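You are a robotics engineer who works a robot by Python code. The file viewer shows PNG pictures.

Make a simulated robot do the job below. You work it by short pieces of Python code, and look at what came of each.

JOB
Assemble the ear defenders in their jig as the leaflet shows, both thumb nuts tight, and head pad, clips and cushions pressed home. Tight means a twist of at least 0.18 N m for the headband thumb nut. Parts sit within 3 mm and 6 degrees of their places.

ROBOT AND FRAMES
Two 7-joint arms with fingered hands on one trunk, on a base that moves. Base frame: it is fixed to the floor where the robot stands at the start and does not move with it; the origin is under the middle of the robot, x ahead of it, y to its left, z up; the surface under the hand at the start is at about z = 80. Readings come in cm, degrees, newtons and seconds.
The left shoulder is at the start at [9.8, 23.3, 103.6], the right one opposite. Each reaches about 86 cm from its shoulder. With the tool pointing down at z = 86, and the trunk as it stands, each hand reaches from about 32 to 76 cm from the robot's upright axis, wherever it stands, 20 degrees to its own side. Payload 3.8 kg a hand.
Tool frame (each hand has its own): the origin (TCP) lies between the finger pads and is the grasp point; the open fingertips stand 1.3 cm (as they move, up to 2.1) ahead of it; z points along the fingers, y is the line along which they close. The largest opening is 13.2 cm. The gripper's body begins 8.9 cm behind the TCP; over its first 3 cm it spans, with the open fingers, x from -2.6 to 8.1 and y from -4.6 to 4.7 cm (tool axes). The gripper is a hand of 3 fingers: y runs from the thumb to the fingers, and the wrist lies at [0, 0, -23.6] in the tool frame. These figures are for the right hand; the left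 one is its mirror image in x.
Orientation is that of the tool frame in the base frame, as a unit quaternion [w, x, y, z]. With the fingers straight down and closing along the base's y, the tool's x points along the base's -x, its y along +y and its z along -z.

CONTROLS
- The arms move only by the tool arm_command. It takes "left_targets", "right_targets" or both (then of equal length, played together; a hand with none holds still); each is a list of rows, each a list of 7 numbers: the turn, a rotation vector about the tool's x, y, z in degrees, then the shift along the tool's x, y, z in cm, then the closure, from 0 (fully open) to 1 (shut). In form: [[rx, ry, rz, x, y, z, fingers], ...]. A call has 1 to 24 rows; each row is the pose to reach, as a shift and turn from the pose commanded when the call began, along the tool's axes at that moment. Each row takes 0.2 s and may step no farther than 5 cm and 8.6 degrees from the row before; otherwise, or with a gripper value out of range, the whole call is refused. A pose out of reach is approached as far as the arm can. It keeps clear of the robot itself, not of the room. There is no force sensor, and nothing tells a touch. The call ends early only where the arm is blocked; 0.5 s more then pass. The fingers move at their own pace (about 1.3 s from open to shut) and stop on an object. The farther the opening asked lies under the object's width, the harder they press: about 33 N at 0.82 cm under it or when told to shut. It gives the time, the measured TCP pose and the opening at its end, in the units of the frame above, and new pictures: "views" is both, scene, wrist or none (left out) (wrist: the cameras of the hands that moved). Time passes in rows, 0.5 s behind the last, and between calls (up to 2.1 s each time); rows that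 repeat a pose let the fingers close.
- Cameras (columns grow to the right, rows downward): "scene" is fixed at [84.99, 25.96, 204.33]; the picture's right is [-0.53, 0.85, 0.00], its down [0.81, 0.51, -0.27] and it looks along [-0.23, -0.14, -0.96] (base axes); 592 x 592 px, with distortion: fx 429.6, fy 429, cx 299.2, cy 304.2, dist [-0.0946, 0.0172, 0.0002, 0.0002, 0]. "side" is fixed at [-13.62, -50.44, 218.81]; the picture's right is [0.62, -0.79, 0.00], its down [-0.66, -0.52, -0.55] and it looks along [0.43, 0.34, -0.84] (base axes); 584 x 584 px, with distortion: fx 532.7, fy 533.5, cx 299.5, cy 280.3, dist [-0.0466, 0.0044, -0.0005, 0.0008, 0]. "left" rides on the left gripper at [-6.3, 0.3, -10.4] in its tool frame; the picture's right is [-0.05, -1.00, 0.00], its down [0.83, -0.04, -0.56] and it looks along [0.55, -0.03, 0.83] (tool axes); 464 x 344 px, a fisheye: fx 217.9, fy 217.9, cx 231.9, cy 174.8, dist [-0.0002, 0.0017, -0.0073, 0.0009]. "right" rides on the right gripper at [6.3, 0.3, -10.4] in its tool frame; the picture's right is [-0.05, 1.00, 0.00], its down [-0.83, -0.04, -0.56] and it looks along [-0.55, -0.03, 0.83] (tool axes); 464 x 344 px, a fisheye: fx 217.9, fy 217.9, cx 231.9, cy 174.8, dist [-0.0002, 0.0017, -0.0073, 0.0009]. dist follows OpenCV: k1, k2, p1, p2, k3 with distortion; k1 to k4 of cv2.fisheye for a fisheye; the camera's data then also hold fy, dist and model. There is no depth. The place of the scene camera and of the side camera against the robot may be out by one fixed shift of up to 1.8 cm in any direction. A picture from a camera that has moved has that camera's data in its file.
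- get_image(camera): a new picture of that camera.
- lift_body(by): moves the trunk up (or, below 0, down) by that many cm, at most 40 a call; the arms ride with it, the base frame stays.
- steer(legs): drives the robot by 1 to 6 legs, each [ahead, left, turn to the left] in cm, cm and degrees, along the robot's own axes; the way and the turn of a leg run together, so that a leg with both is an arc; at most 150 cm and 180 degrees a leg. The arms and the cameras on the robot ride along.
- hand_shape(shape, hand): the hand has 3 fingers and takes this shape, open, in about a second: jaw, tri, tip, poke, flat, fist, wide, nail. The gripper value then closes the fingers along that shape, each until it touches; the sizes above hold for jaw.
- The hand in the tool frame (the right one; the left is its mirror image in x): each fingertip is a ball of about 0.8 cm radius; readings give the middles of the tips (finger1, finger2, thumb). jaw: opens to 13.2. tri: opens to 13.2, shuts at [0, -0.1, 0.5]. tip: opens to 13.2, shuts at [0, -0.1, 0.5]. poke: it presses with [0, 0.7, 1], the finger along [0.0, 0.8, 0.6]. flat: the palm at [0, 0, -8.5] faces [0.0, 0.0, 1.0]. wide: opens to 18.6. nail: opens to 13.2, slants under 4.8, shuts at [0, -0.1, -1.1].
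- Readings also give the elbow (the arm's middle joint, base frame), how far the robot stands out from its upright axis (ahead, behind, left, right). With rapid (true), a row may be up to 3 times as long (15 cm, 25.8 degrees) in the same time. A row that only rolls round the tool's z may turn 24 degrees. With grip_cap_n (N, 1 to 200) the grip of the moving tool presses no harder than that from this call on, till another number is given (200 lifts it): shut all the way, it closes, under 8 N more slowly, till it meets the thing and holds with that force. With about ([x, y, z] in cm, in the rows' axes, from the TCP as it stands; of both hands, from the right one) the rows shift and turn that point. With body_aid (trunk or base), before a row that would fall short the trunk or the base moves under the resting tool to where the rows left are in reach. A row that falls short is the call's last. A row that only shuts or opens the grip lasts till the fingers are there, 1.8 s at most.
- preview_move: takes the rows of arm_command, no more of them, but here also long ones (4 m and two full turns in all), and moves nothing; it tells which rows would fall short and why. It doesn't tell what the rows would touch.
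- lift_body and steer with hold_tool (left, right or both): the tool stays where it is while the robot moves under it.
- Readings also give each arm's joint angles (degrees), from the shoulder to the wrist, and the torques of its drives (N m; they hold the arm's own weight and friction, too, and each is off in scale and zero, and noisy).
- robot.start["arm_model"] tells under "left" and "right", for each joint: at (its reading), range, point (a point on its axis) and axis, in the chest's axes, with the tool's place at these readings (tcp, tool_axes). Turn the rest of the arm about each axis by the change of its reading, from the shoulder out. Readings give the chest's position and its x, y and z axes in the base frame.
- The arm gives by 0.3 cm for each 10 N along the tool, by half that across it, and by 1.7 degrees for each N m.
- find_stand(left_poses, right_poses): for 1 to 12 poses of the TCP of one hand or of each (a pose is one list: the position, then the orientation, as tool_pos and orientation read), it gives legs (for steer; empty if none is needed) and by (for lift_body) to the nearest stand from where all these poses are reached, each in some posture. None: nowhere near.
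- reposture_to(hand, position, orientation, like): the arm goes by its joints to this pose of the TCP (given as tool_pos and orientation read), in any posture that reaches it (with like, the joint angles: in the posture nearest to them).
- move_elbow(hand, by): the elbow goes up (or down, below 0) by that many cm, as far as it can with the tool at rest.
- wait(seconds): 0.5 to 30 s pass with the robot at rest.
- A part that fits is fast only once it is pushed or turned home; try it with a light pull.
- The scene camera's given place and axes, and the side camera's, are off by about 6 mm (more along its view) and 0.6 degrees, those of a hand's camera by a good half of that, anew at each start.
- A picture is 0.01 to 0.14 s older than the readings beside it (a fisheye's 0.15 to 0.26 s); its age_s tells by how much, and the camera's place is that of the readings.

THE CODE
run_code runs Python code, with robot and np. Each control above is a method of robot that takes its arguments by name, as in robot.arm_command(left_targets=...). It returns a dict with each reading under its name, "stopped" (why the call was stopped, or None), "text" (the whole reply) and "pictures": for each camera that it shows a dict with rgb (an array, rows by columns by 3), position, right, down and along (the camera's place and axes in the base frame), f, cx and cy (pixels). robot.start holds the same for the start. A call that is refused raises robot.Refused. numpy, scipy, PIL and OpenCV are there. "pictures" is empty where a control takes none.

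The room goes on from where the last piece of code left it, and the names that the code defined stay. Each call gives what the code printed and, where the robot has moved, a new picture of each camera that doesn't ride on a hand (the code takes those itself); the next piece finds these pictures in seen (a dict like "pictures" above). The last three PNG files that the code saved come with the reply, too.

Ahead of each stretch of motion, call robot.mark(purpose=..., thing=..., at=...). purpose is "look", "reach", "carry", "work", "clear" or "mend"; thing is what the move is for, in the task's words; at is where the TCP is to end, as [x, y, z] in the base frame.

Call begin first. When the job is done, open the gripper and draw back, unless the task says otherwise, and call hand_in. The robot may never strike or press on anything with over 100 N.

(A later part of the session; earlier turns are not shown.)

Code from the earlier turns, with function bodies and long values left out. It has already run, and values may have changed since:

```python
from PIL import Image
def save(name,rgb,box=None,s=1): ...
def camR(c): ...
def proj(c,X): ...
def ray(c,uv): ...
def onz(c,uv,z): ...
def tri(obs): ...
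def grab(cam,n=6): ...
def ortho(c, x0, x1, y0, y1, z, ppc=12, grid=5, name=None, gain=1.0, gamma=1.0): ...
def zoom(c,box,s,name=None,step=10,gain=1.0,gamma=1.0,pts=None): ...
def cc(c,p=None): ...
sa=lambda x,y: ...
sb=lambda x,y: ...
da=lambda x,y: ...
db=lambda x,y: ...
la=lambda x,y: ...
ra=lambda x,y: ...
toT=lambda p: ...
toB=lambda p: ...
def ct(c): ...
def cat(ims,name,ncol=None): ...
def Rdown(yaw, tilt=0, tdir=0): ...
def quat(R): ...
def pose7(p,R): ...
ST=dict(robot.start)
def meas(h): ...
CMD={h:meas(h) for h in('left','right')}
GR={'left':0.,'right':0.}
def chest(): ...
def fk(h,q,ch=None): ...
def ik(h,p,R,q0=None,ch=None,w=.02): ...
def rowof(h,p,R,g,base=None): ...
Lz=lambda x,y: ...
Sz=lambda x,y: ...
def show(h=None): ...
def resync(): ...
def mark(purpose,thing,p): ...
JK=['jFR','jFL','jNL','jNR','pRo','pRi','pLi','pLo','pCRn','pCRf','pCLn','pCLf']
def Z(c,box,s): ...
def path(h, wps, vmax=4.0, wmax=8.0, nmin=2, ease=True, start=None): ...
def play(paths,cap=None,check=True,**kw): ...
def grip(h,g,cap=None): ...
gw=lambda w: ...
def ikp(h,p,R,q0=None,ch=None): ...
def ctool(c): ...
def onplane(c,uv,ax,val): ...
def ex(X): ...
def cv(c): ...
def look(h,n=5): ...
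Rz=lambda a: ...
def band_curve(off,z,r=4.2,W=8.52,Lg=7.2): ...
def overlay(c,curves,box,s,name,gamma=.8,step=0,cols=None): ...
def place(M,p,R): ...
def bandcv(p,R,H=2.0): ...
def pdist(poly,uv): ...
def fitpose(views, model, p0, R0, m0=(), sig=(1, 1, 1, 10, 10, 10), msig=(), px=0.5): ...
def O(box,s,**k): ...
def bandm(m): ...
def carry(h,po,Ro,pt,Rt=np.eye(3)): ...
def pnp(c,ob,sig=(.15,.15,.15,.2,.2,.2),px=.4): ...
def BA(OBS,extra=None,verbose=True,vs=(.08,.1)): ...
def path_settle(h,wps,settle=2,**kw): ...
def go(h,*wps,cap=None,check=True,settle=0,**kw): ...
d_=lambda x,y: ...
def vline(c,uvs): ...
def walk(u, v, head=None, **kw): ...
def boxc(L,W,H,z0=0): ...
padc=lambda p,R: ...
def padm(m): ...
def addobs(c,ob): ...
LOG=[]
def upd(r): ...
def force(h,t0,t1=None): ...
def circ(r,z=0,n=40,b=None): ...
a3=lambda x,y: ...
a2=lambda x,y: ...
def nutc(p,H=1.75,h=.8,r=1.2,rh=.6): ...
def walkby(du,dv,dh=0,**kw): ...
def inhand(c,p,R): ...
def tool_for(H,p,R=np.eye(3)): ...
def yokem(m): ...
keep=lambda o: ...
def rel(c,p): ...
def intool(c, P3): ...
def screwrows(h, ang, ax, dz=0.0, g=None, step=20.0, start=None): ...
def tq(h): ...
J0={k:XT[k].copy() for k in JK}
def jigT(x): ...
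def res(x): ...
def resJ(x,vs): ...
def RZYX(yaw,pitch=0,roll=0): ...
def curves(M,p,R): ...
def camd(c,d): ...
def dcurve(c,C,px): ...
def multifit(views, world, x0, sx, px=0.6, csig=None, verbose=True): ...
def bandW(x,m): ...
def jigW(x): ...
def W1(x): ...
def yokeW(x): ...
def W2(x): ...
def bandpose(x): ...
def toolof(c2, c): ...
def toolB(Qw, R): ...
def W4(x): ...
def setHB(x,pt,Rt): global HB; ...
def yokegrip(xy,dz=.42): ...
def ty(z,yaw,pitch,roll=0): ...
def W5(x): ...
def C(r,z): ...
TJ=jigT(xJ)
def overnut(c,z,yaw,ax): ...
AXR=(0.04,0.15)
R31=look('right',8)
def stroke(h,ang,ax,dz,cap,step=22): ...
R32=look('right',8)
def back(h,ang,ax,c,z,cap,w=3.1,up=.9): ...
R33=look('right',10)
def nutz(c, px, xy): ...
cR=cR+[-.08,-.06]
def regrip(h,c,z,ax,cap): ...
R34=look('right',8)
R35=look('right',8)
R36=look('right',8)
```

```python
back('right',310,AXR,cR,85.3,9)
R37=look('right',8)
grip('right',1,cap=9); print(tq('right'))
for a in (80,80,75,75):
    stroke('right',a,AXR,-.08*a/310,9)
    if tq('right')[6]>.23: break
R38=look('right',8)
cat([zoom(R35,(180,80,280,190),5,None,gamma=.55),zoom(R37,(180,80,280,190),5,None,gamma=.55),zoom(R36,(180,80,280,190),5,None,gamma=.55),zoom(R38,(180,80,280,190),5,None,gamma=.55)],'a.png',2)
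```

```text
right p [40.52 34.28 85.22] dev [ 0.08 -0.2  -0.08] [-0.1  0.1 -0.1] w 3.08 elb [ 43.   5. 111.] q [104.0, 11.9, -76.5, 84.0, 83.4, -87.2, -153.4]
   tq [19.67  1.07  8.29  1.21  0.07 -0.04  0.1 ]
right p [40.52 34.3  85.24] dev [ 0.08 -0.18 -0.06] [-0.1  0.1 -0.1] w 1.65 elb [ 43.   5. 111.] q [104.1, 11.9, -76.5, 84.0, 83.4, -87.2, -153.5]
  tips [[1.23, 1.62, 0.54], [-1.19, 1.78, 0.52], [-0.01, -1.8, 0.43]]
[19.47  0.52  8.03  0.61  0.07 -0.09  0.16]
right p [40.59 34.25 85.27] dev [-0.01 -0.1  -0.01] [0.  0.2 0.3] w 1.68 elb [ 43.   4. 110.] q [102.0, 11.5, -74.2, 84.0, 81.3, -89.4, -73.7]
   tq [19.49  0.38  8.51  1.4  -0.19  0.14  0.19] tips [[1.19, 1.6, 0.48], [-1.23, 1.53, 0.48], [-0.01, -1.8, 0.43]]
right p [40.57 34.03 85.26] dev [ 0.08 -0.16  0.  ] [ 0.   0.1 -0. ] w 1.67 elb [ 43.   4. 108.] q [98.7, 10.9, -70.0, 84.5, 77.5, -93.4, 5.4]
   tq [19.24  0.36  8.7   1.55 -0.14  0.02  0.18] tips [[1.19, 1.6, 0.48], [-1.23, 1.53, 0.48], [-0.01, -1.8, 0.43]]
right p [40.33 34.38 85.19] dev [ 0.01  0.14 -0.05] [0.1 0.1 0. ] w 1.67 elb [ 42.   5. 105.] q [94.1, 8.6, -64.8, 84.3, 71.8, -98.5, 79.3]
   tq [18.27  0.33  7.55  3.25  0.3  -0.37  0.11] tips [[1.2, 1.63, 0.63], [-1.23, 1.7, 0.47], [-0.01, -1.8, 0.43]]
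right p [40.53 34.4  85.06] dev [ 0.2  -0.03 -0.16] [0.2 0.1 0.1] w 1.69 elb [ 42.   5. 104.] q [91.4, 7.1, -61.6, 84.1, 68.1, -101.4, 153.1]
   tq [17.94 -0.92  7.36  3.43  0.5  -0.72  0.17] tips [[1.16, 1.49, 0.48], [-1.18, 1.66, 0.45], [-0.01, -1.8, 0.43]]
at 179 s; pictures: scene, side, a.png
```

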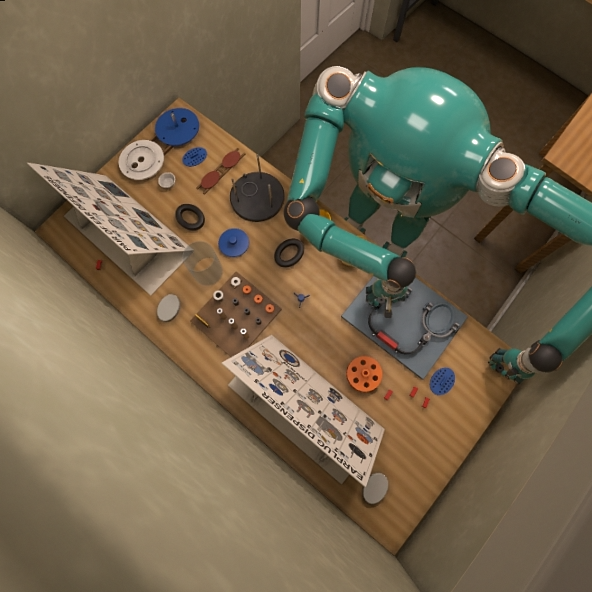

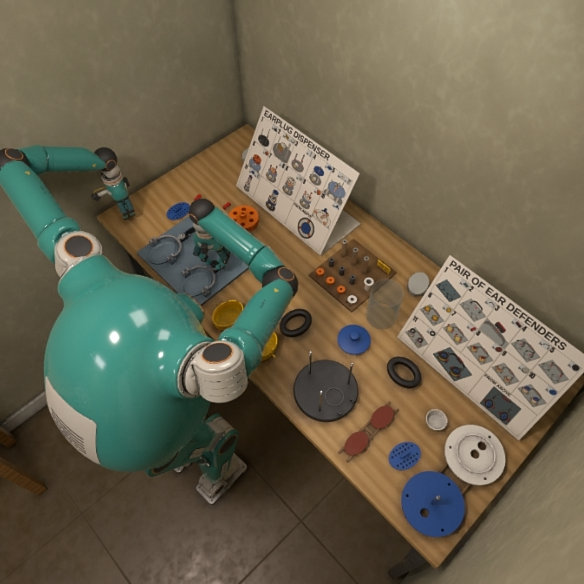

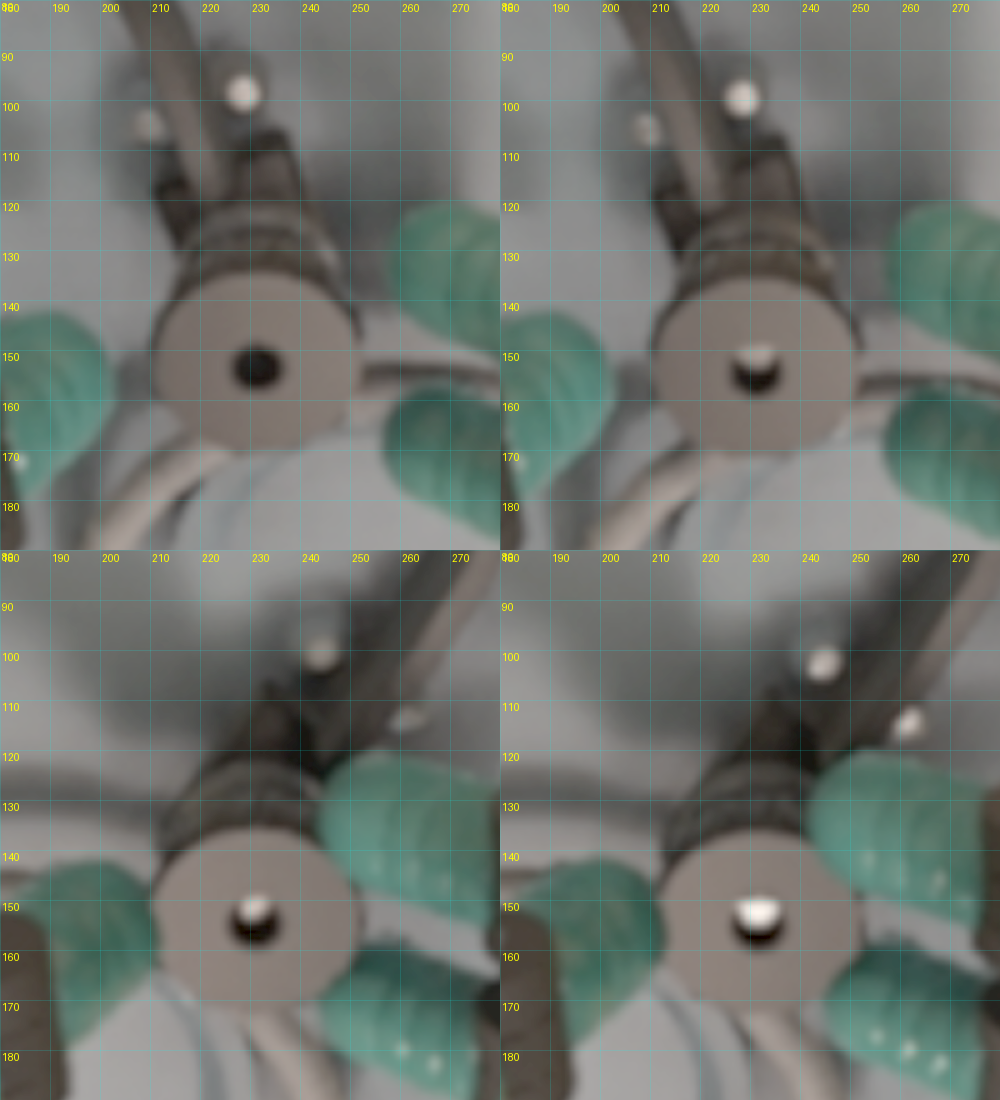

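```python
back('right',310,AXR,cR,85.28,9)
R39=look('right',8)
grip('right',1,cap=9); print(tq('right'))
for a in (80,80,75,75):
    stroke('right',a,AXR,-.05*a/310,9)
    if tq('right')[6]>.23: break
R40=look('right',8)
cat([zoom(R37,(180,80,280,190),5,None,gamma=.55),zoom(R39,(180,80,280,190),5,None,gamma=.55),zoom(R38,(180,80,280,190),5,None,gamma=.55),zoom(R40,(180,80,280,190),5,None,gamma=.55)],'a.png',2)
```

```text
right p [40.54 34.31 85.29] dev [ 0.1  -0.18  0.01] [-0.2  0.  -0.2] w 3.02 elb [ 43.   5. 111.] q [104.7, 12.0, -77.3, 83.9, 84.3, -86.5, -153.5]
   tq [18.78  0.78  7.74  0.64 -0.03  0.1   0.16]
right p [40.55 34.48 85.2 ] dev [ 0.1  -0.01 -0.08] [-0.2  0.  -0.1] w 1.79 elb [ 43.   5. 111.] q [104.7, 12.0, -77.3, 83.8, 84.2, -86.4, -153.4]
  tips [[1.2, 1.62, 0.5], [-1.17, 1.63, 0.52], [0.04, -1.78, 0.41]]
[19.49  1.3   8.38  0.58  0.06 -0.2   0.08]
right p [40.57 34.35 85.2 ] dev [-0.03 -0.01 -0.07] [-0.1  0.2  0.1] w 1.79 elb [ 44.   4. 110.] q [102.2, 11.7, -74.3, 84.0, 81.6, -89.2, -74.0]
   tq [19.86  0.72  8.71  1.53 -0.03  0.15  0.19] tips [[1.2, 1.62, 0.5], [-1.17, 1.63, 0.52], [0.04, -1.78, 0.41]]
right p [40.24 34.1  85.38] dev [-0.26 -0.08  0.13] [ 0.2  0.1 -0.3] w 1.7 elb [ 43.   4. 108.] q [99.2, 10.8, -70.7, 84.5, 78.2, -93.0, 5.7]
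   tq [20.51  2.52  8.01 -0.32 -1.41 -0.07  0.27] tips [[1.24, 1.17, 0.4], [-1.13, 1.87, 0.51], [-0.03, -1.75, 0.35]]
at 189 s; pictures: scene, side, a.png
```

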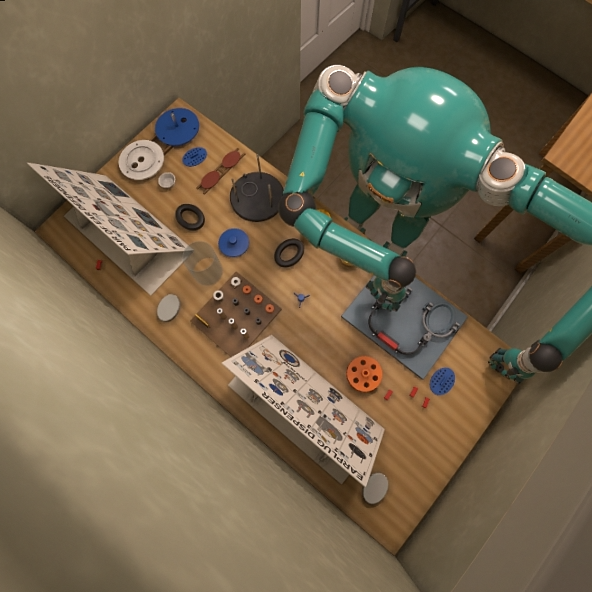

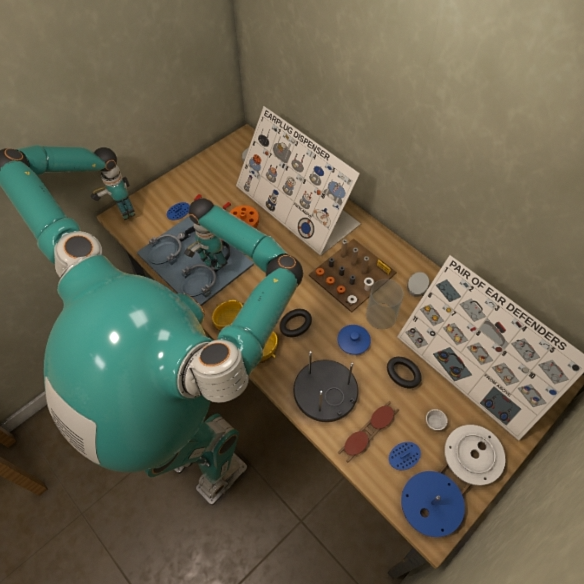

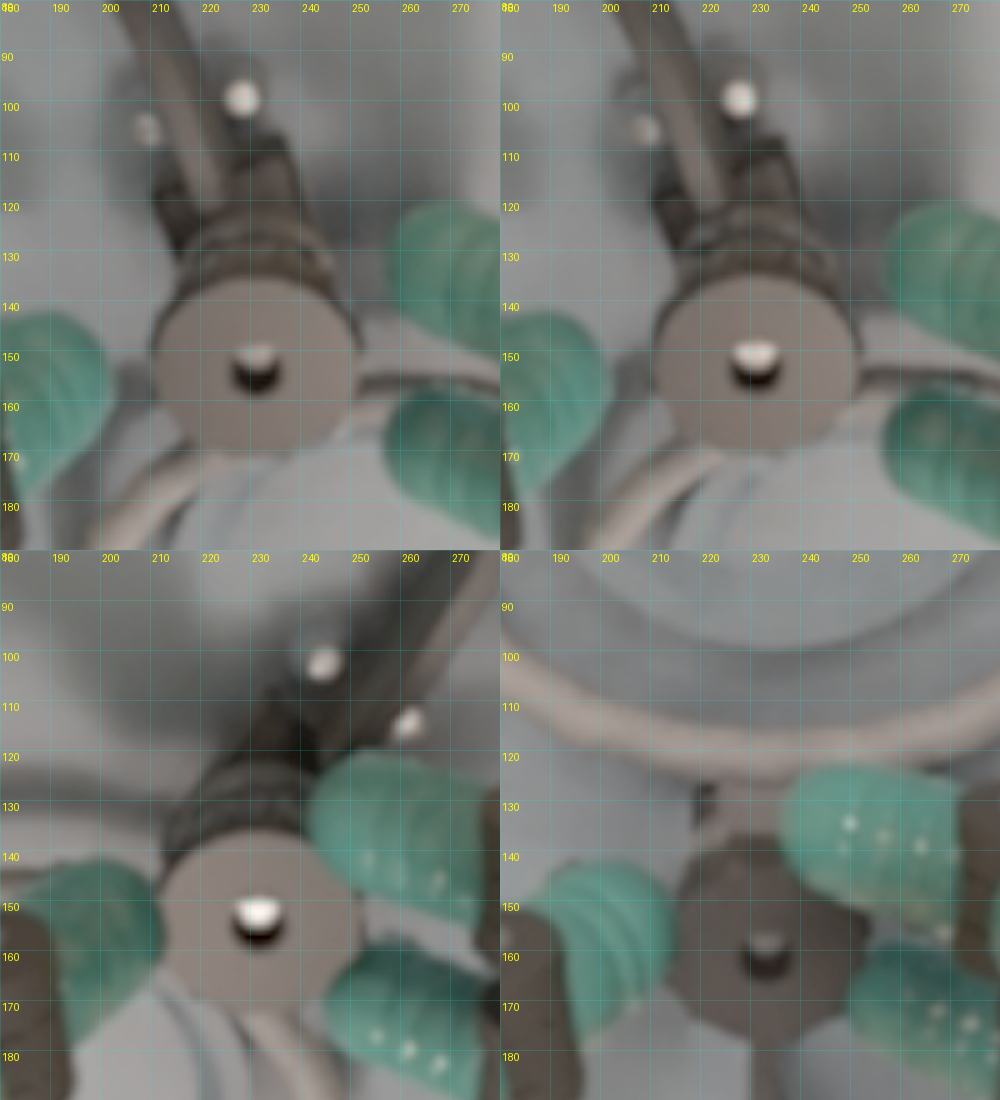

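```python
r=robot.get_image(camera='right'); print([k for k in r.keys()])
base7=[l['right_joint torques'][6] for l in LOG[36:]]; print(np.round(base7,2), np.median(base7), np.std(base7[:-1]))
mark('work','tighten the right thumb nut',np.r_[cR,84.9])
back('right',49,AXR,cR,84.92,9,up=.6)
R41=look('right',8); S=look('scene',8)
a=zoom(R41,(160,80,310,230),4,None,gamma=.55)
b=overlay(cv(S),[TJ(J0[k]) for k in JK],np.array([335,245,475,385]),4.3,None)
cat([a,b],'a.png',2)
```

```text
['stopped', 'text', 'taken', 'pictures']
[0.1  0.18 0.1  0.13 0.14 0.11 0.02 0.14 0.12 0.1  0.13 0.16 0.11 0.18
 0.15 0.13 0.15 0.11 0.15 0.18 0.15 0.09 0.1  0.16 0.17 0.12 0.14 0.18
 0.12 0.17 0.08 0.13 0.17 0.12 0.09 0.15 0.12 0.14 0.15 0.11 0.1  0.16
 0.19 0.18 0.11 0.17 0.12 0.16 0.08 0.19 0.27] 0.14 0.03435636767762273
right p [40.6  34.2  84.82] dev [ 0.01 -0.07 -0.1 ] [ 0.3  0.2 -0.4] w 3.12 elb [ 44.   5. 109.] q [101.0, 11.3, -73.4, 84.1, 80.0, -90.3, -43.4]
   tq [1.963e+01 9.400e-01 8.420e+00 1.550e+00 1.000e-02 9.000e-02 1.600e-01]
at 191 s; pictures: scene, side, a.png
```

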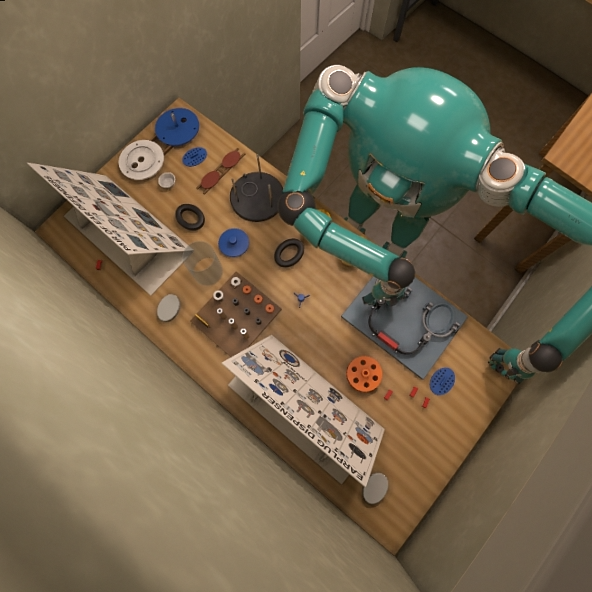

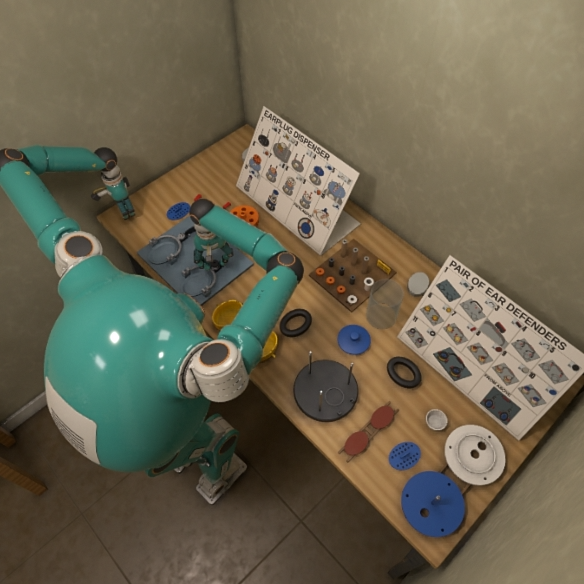

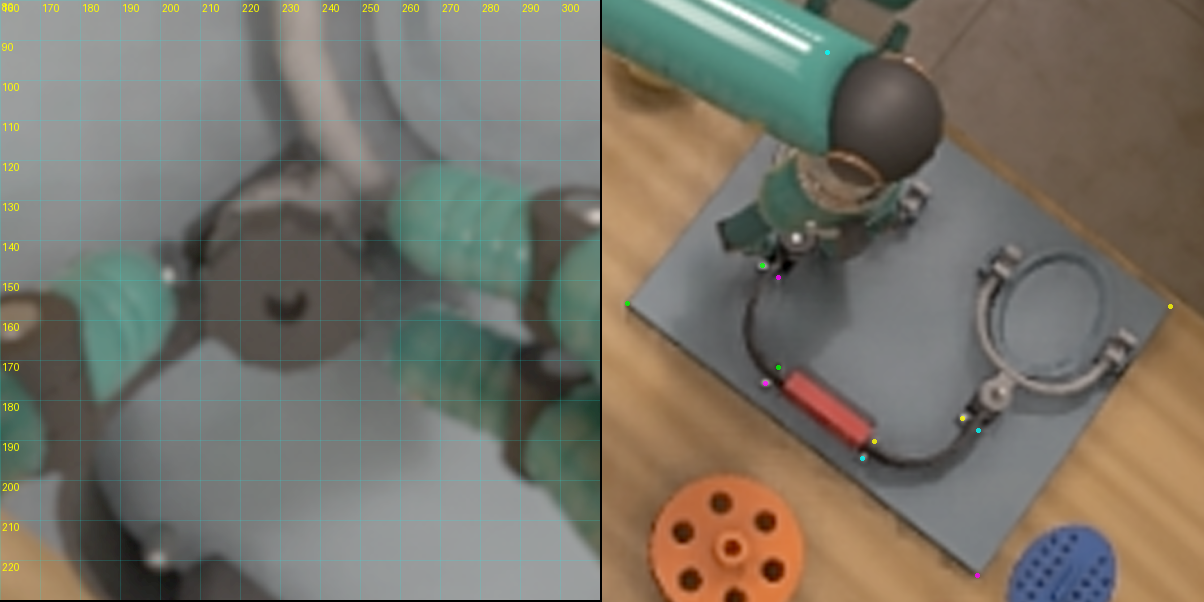

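```python
grip('right',1,cap=20); print(tq('right'))
R42=look('right',8); tot=0
for a in (10,8,8,6,6,6):
    stroke('right',a,AXR,0,20); tot+=a
    if tq('right')[6]>.14+.24: break
print(tot)
R43=look('right',8); S=look('scene',8)
cat([zoom(R42,(160,80,310,230),4,None,gamma=.5),zoom(R43,(160,80,310,230),4,None,gamma=.5),overlay(cv(S),[TJ(J0[k]) for k in JK],np.array([335,245,475,385]),4.3,None)],'a.png',2)
```

```text
right p [40.58 34.22 84.84] dev [-0.   -0.05 -0.08] [ 0.1  0.  -0.3] w 1.64 elb [ 44.   5. 109.] q [101.0, 11.3, -73.4, 84.1, 80.0, -90.3, -43.2]
  tips [[1.26, 1.55, 0.45], [-1.18, 1.59, 0.49], [-0.01, -1.82, 0.39]]
[ 1.937e+01  7.100e-01  8.130e+00  1.510e+00 -1.000e-02  7.000e-02
  1.200e-01]
right p [40.57 34.2  84.8 ] dev [-0.01 -0.05 -0.12] [ 0.1  0.1 -0.4] w 1.66 elb [ 44.   5. 109.] q [100.3, 11.2, -72.7, 84.2, 79.4, -90.9, -33.4]
   tq [19.63  1.26  8.5   1.64 -0.06  0.12  0.22] tips [[1.16, 1.45, 0.41], [-1.1, 1.72, 0.53], [-0.01, -1.69, 0.42]]
right p [40.7  34.17 84.95] dev [ 0.14 -0.06  0.03] [ 0.1  0.  -0.4] w 1.62 elb [ 44.   4. 109.] q [100.4, 11.3, -73.1, 84.1, 79.7, -90.4, -25.7]
   tq [19.78  1.55  8.65  1.12 -0.17  0.14  0.31] tips [[1.23, 1.44, 0.55], [-1.1, 1.72, 0.53], [-0.01, -1.69, 0.42]]
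right p [40.72 34.19 84.96] dev [ 0.17 -0.03  0.04] [-0.1  0.3 -0.4] w 1.62 elb [ 44.   4. 109.] q [99.9, 11.2, -72.5, 84.0, 79.3, -90.9, -17.7]
   tq [19.91  1.21  9.22  0.33 -0.59  0.27  0.31] tips [[1.23, 1.44, 0.55], [-1.1, 1.72, 0.53], [-0.01, -1.69, 0.42]]
right p [40.67 34.16 84.97] dev [ 0.14 -0.04  0.05] [-0.1  0.1 -0.4] w 1.62 elb [ 43.   4. 109.] q [99.5, 11.2, -72.1, 84.3, 78.9, -91.2, -11.7]
   tq [19.99  0.51  8.89  1.39 -0.32  0.06  0.34] tips [[1.23, 1.44, 0.55], [-1.1, 1.72, 0.53], [-0.01, -1.69, 0.42]]
right p [40.54 34.11 84.89] dev [ 0.02 -0.08 -0.03] [ 0.2  0.  -0.5] w 1.61 elb [ 43.   5. 108.] q [99.3, 10.9, -71.8, 84.3, 78.4, -91.8, -5.8]
   tq [19.42  1.48  8.77  1.45 -0.22  0.13  0.39] tips [[1.23, 1.44, 0.55], [-1.25, 1.74, 0.56], [-0.01, -1.69, 0.42]]
38
at 196 s; pictures: scene, side, a.png
```

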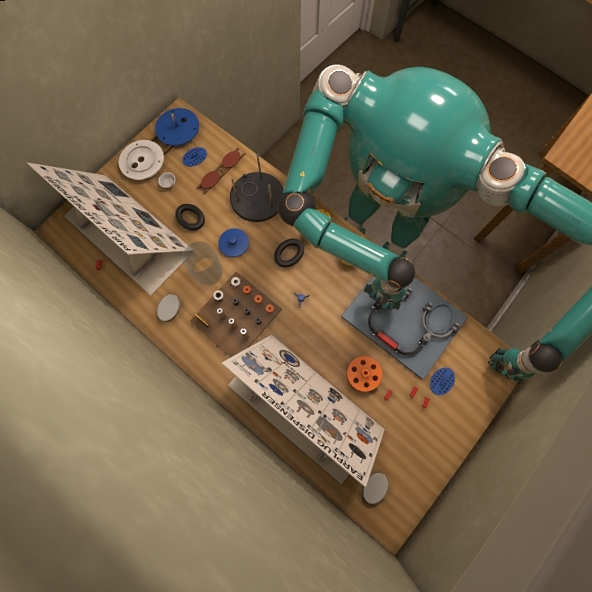

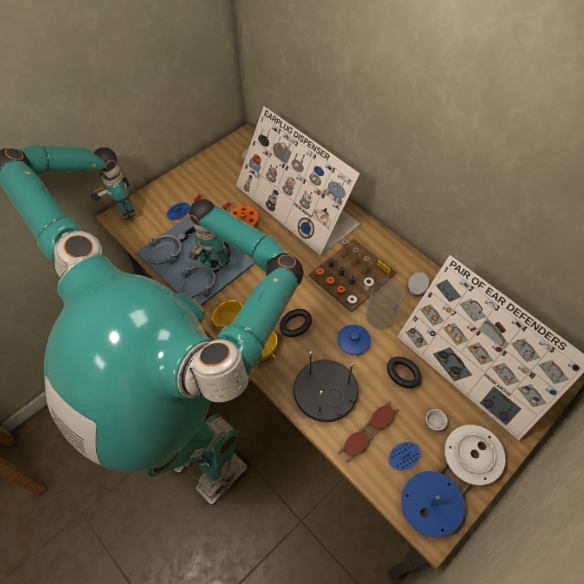

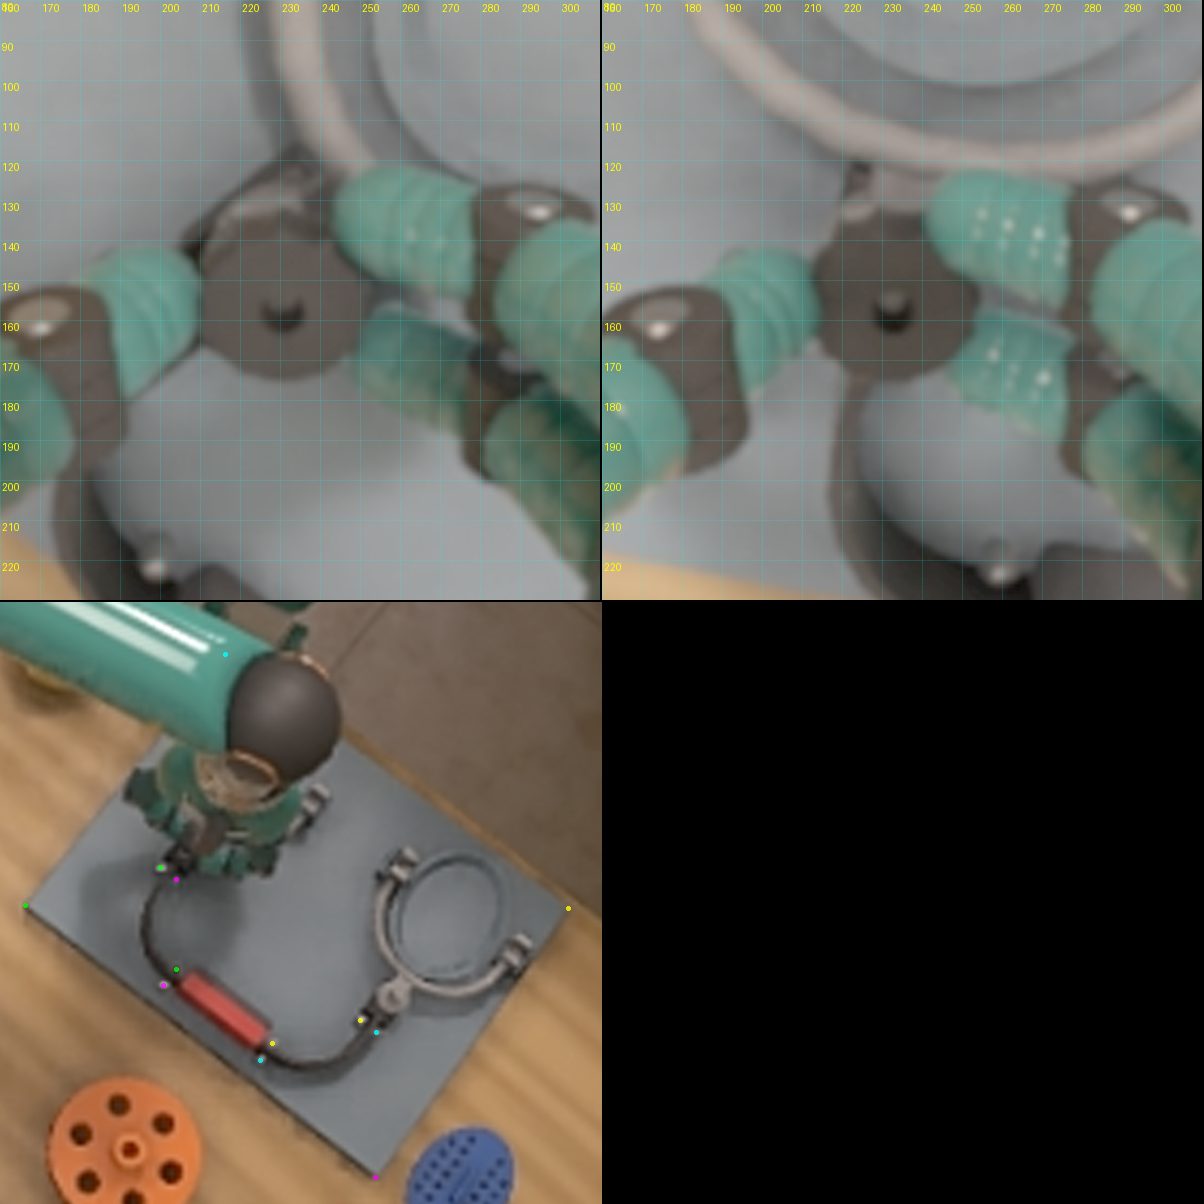

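```python
stroke('right',10,AXR,0,20)
r=upd(robot.wait(seconds=0.5)); print(tq('right'))
R44=look('right',8); S=look('scene',8)
cat([zoom(R44,(160,80,310,230),4,None,gamma=.5),overlay(cv(S),[TJ(J0[k]) for k in JK],np.array([335,245,475,385]),4.3,None)],'a.png',2)
```

```text
right p [40.52 34.11 84.87] dev [ 0.02 -0.07 -0.05] [ 0.1  0.1 -0.5] w 1.61 elb [ 43.   5. 108.] q [98.7, 10.8, -71.1, 84.3, 77.7, -92.4, 4.1]
   tq [19.29  1.42  8.54  1.31 -0.29  0.09  0.35] tips [[1.23, 1.44, 0.55], [-1.25, 1.74, 0.56], [-0.01, -1.69, 0.42]]
[19.92  1.4   8.15  1.21 -0.15  0.07  0.3 ]
at 198 s; pictures: scene, side, a.png
```

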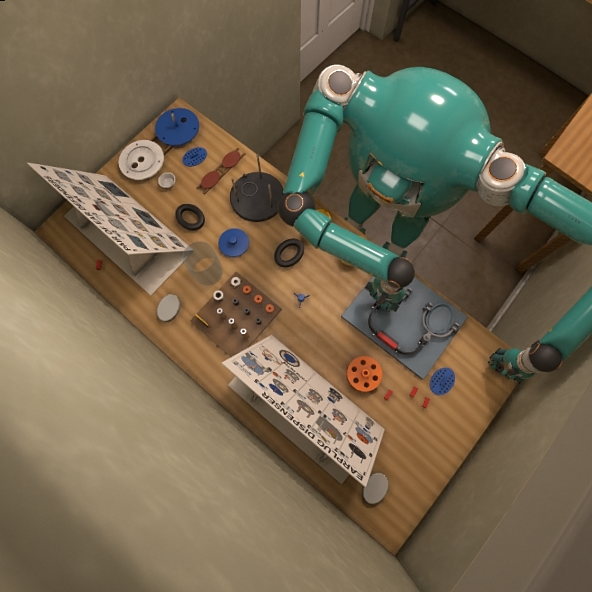

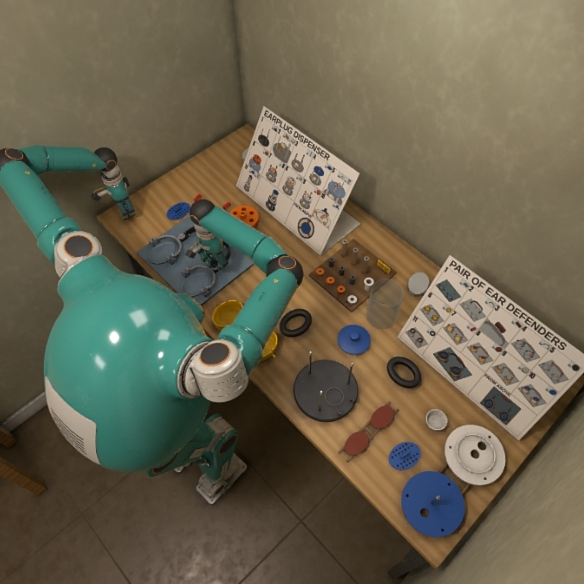

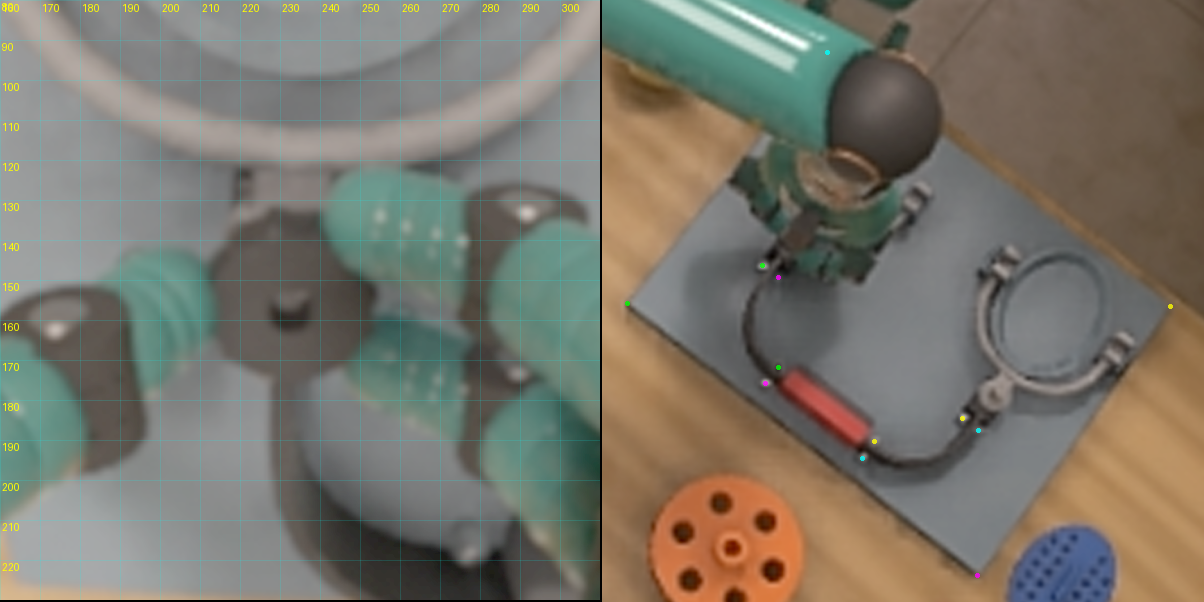

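```python
for a in (7,6):
    stroke('right',a,AXR,0,33)
    if tq('right')[6]>.14+.28: break
R45=look('right',8); S=look('scene',8)
cat([zoom(R44,(190,110,280,200),6.6,None,gamma=.4),zoom(R45,(190,110,280,200),6.6,None,gamma=.4),overlay(cv(S),[TJ(J0[k]) for k in JK],np.array([335,245,475,385]),4.3,None)],'a.png',2)
```

```text
right p [40.53 34.09 84.88] dev [ 0.05 -0.09 -0.04] [ 0.   0.1 -0.8] w 1.67 elb [ 43.   4. 108.] q [98.2, 10.7, -70.5, 84.3, 77.3, -92.8, 10.7]
   tq [19.68  0.82  8.68  1.5  -0.21  0.34  0.28] tips [[1.23, 1.44, 0.55], [-1.2, 1.61, 0.42], [-0.05, -1.66, 0.3]]
right p [40.49 34.08 84.86] dev [ 0.03 -0.1  -0.06] [ 0.2 -0.1 -0.7] w 1.69 elb [ 43.   4. 108.] q [97.9, 10.5, -70.3, 84.5, 76.7, -93.4, 16.9]
   tq [ 2.011e+01  7.200e-01  8.390e+00  9.300e-01 -1.900e-01 -2.000e-02
  3.600e-01] tips [[1.18, 1.46, 0.4], [-1.2, 1.61, 0.42], [-0.05, -1.66, 0.3]]
at 199 s; pictures: scene, side, a.png
```

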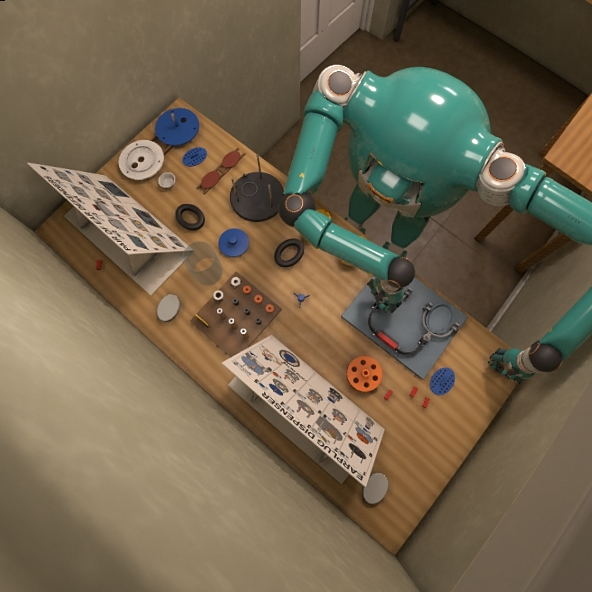

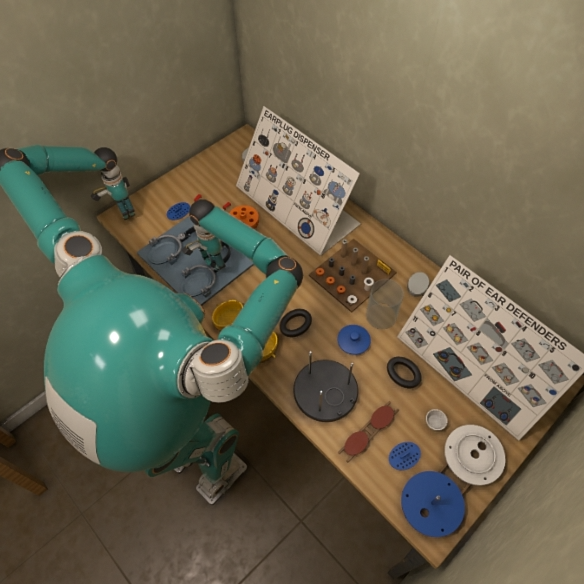

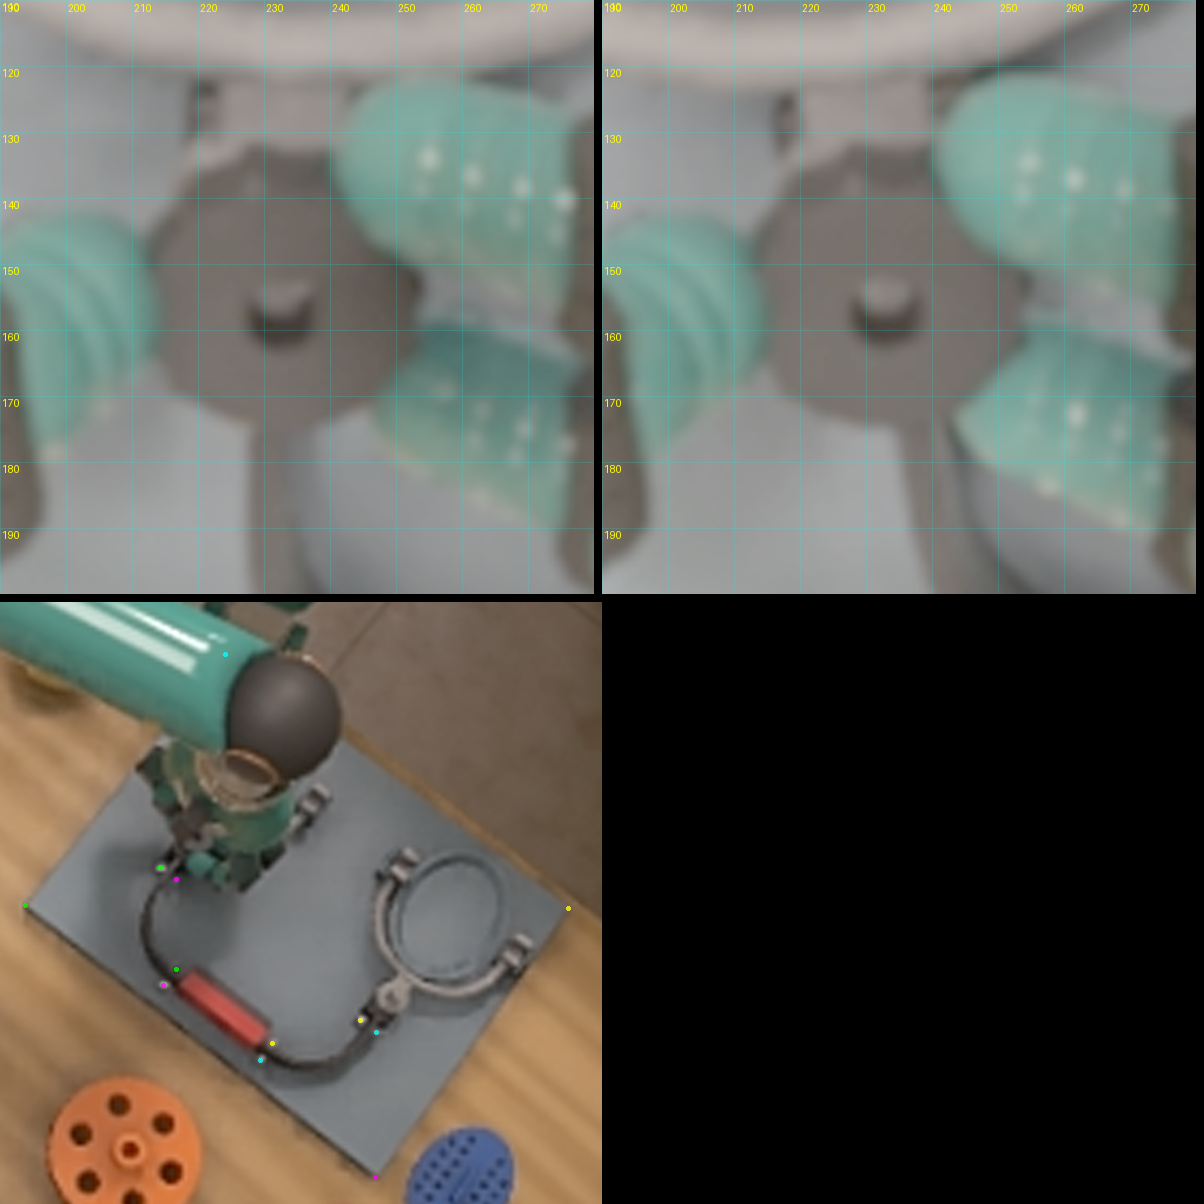

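```python
def enh(c,box,s,lo=None,hi=None):
    im=np.array(zoom(c,box,s,None,step=0)).astype(float).mean(2)
    lo=np.percentile(im,2) if lo is None else lo; hi=np.percentile(im,70) if hi is None else hi
    return Image.fromarray(np.clip((im-lo)/(hi-lo)*255,0,255).astype(np.uint8)).convert('RGB')
cat([enh(c,(203,125,263,185),9) for c in (R42,R43,R44,R45)],'a.png',2)
for l in LOG[-14:]: print(l['t'],l['right_joint torques'],l['right_joint angles'][6])
```

```text
185.9 [19.49, 1.3, 8.38, 0.58, 0.06, -0.2, 0.08] -153.4
187.3 [19.86, 0.72, 8.71, 1.53, -0.03, 0.15, 0.19] -74.0
188.6 [20.51, 2.52, 8.01, -0.32, -1.41, -0.07, 0.27] 5.7
191.3 [19.63, 0.94, 8.42, 1.55, 0.01, 0.09, 0.16] -43.4
192.4 [19.37, 0.71, 8.13, 1.51, -0.01, 0.07, 0.12] -43.2
193.3 [19.63, 1.26, 8.5, 1.64, -0.06, 0.12, 0.22] -33.4
194.3 [19.78, 1.55, 8.65, 1.12, -0.17, 0.14, 0.31] -25.7
195.0 [19.91, 1.21, 9.22, 0.33, -0.59, 0.27, 0.31] -17.7
195.7 [19.99, 0.51, 8.89, 1.39, -0.32, 0.06, 0.34] -11.7
196.3 [19.42, 1.48, 8.77, 1.45, -0.22, 0.13, 0.39] -5.8
197.1 [19.29, 1.42, 8.54, 1.31, -0.29, 0.09, 0.35] 4.1
197.6 [19.92, 1.4, 8.15, 1.21, -0.15, 0.07, 0.3] 4.0
198.3 [19.68, 0.82, 8.68, 1.5, -0.21, 0.34, 0.28] 10.7
199.0 [20.11, 0.72, 8.39, 0.93, -0.19, -0.02, 0.36] 16.9
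at 199 s; pictures: a.png
```

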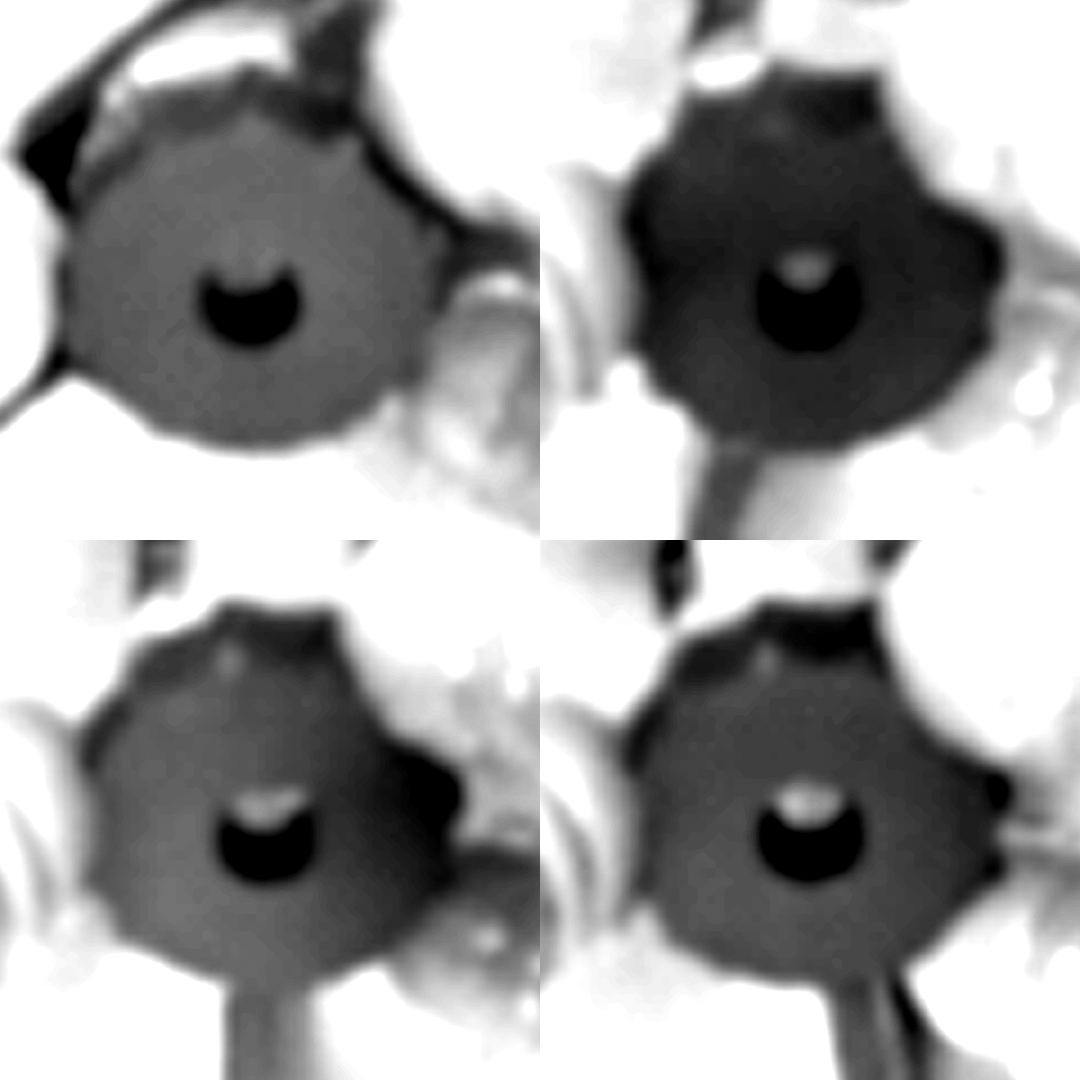

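```python
back('right',61,AXR,cR,84.92,33,up=.0)
grip('right',1,cap=33); print(tq('right'))
R46=look('right',8)
for a in (30,18,14):
    stroke('right',a,AXR,0,33)
    if tq('right')[6]>.14+.29: break
R47=look('right',8); S=look('scene',8)
cat([enh(R46,(203,125,263,185),9),enh(R47,(203,125,263,185),9),overlay(cv(S),[TJ(J0[k]) for k in JK],np.array([335,245,475,385]),4.3,None)],'a.png',2)
```

```text
right p [40.72 34.23 84.89] dev [ 0.14 -0.04 -0.03] [ 0.1  0.  -0.3] w 3.2 elb [ 43.   5. 109.] q [100.9, 11.3, -73.3, 84.0, 80.0, -90.3, -43.3]
   tq [19.51  0.19  8.32  2.04  0.04 -0.07  0.11]
right p [40.75 34.21 84.88] dev [ 0.16 -0.06 -0.04] [ 0.1  0.2 -0.3] w 1.91 elb [ 43.   5. 109.] q [100.8, 11.4, -73.3, 84.0, 80.0, -90.2, -43.4]
  tips [[1.21, 1.72, 0.57], [-1.18, 1.63, 0.45], [-0.03, -1.47, 0.34]]
[19.07  0.39  8.86  1.8   0.34  0.28  0.2 ]
right p [40.63 34.05 84.93] dev [ 0.09 -0.16  0.01] [ 0.1  0.  -0.4] w 1.81 elb [ 43.   4. 109.] q [99.9, 11.4, -72.5, 84.5, 79.1, -91.0, -13.5]
   tq [19.48  0.72  9.5   0.6  -0.28  0.54  0.36] tips [[1.2, 1.36, 0.43], [-1.2, 1.64, 0.46], [-0.03, -1.47, 0.34]]
right p [40.31 34.14 84.96] dev [-0.19 -0.04  0.04] [ 0.1 -0.1 -0.9] w 1.81 elb [ 43.   4. 108.] q [99.0, 10.9, -71.4, 84.6, 77.9, -92.2, 4.0]
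   tq [20.53  1.52  8.36 -0.35 -0.93  0.28  0.41] tips [[1.2, 1.36, 0.43], [-1.25, 1.76, 0.49], [-0.03, -1.47, 0.34]]
right p [40.36 34.16 84.96] dev [-0.1  -0.02  0.04] [-0.1  0.  -1.1] w 1.82 elb [ 43.   5. 108.] q [98.1, 10.7, -70.3, 84.7, 77.0, -93.1, 17.5]
   tq [ 1.979e+01  1.550e+00  8.860e+00  4.700e-01 -1.120e+00  1.000e-02
  4.800e-01] tips [[1.23, 1.32, 0.35], [-1.25, 1.76, 0.49], [-0.03, -1.47, 0.34]]
at 206 s; pictures: scene, side, a.png
```

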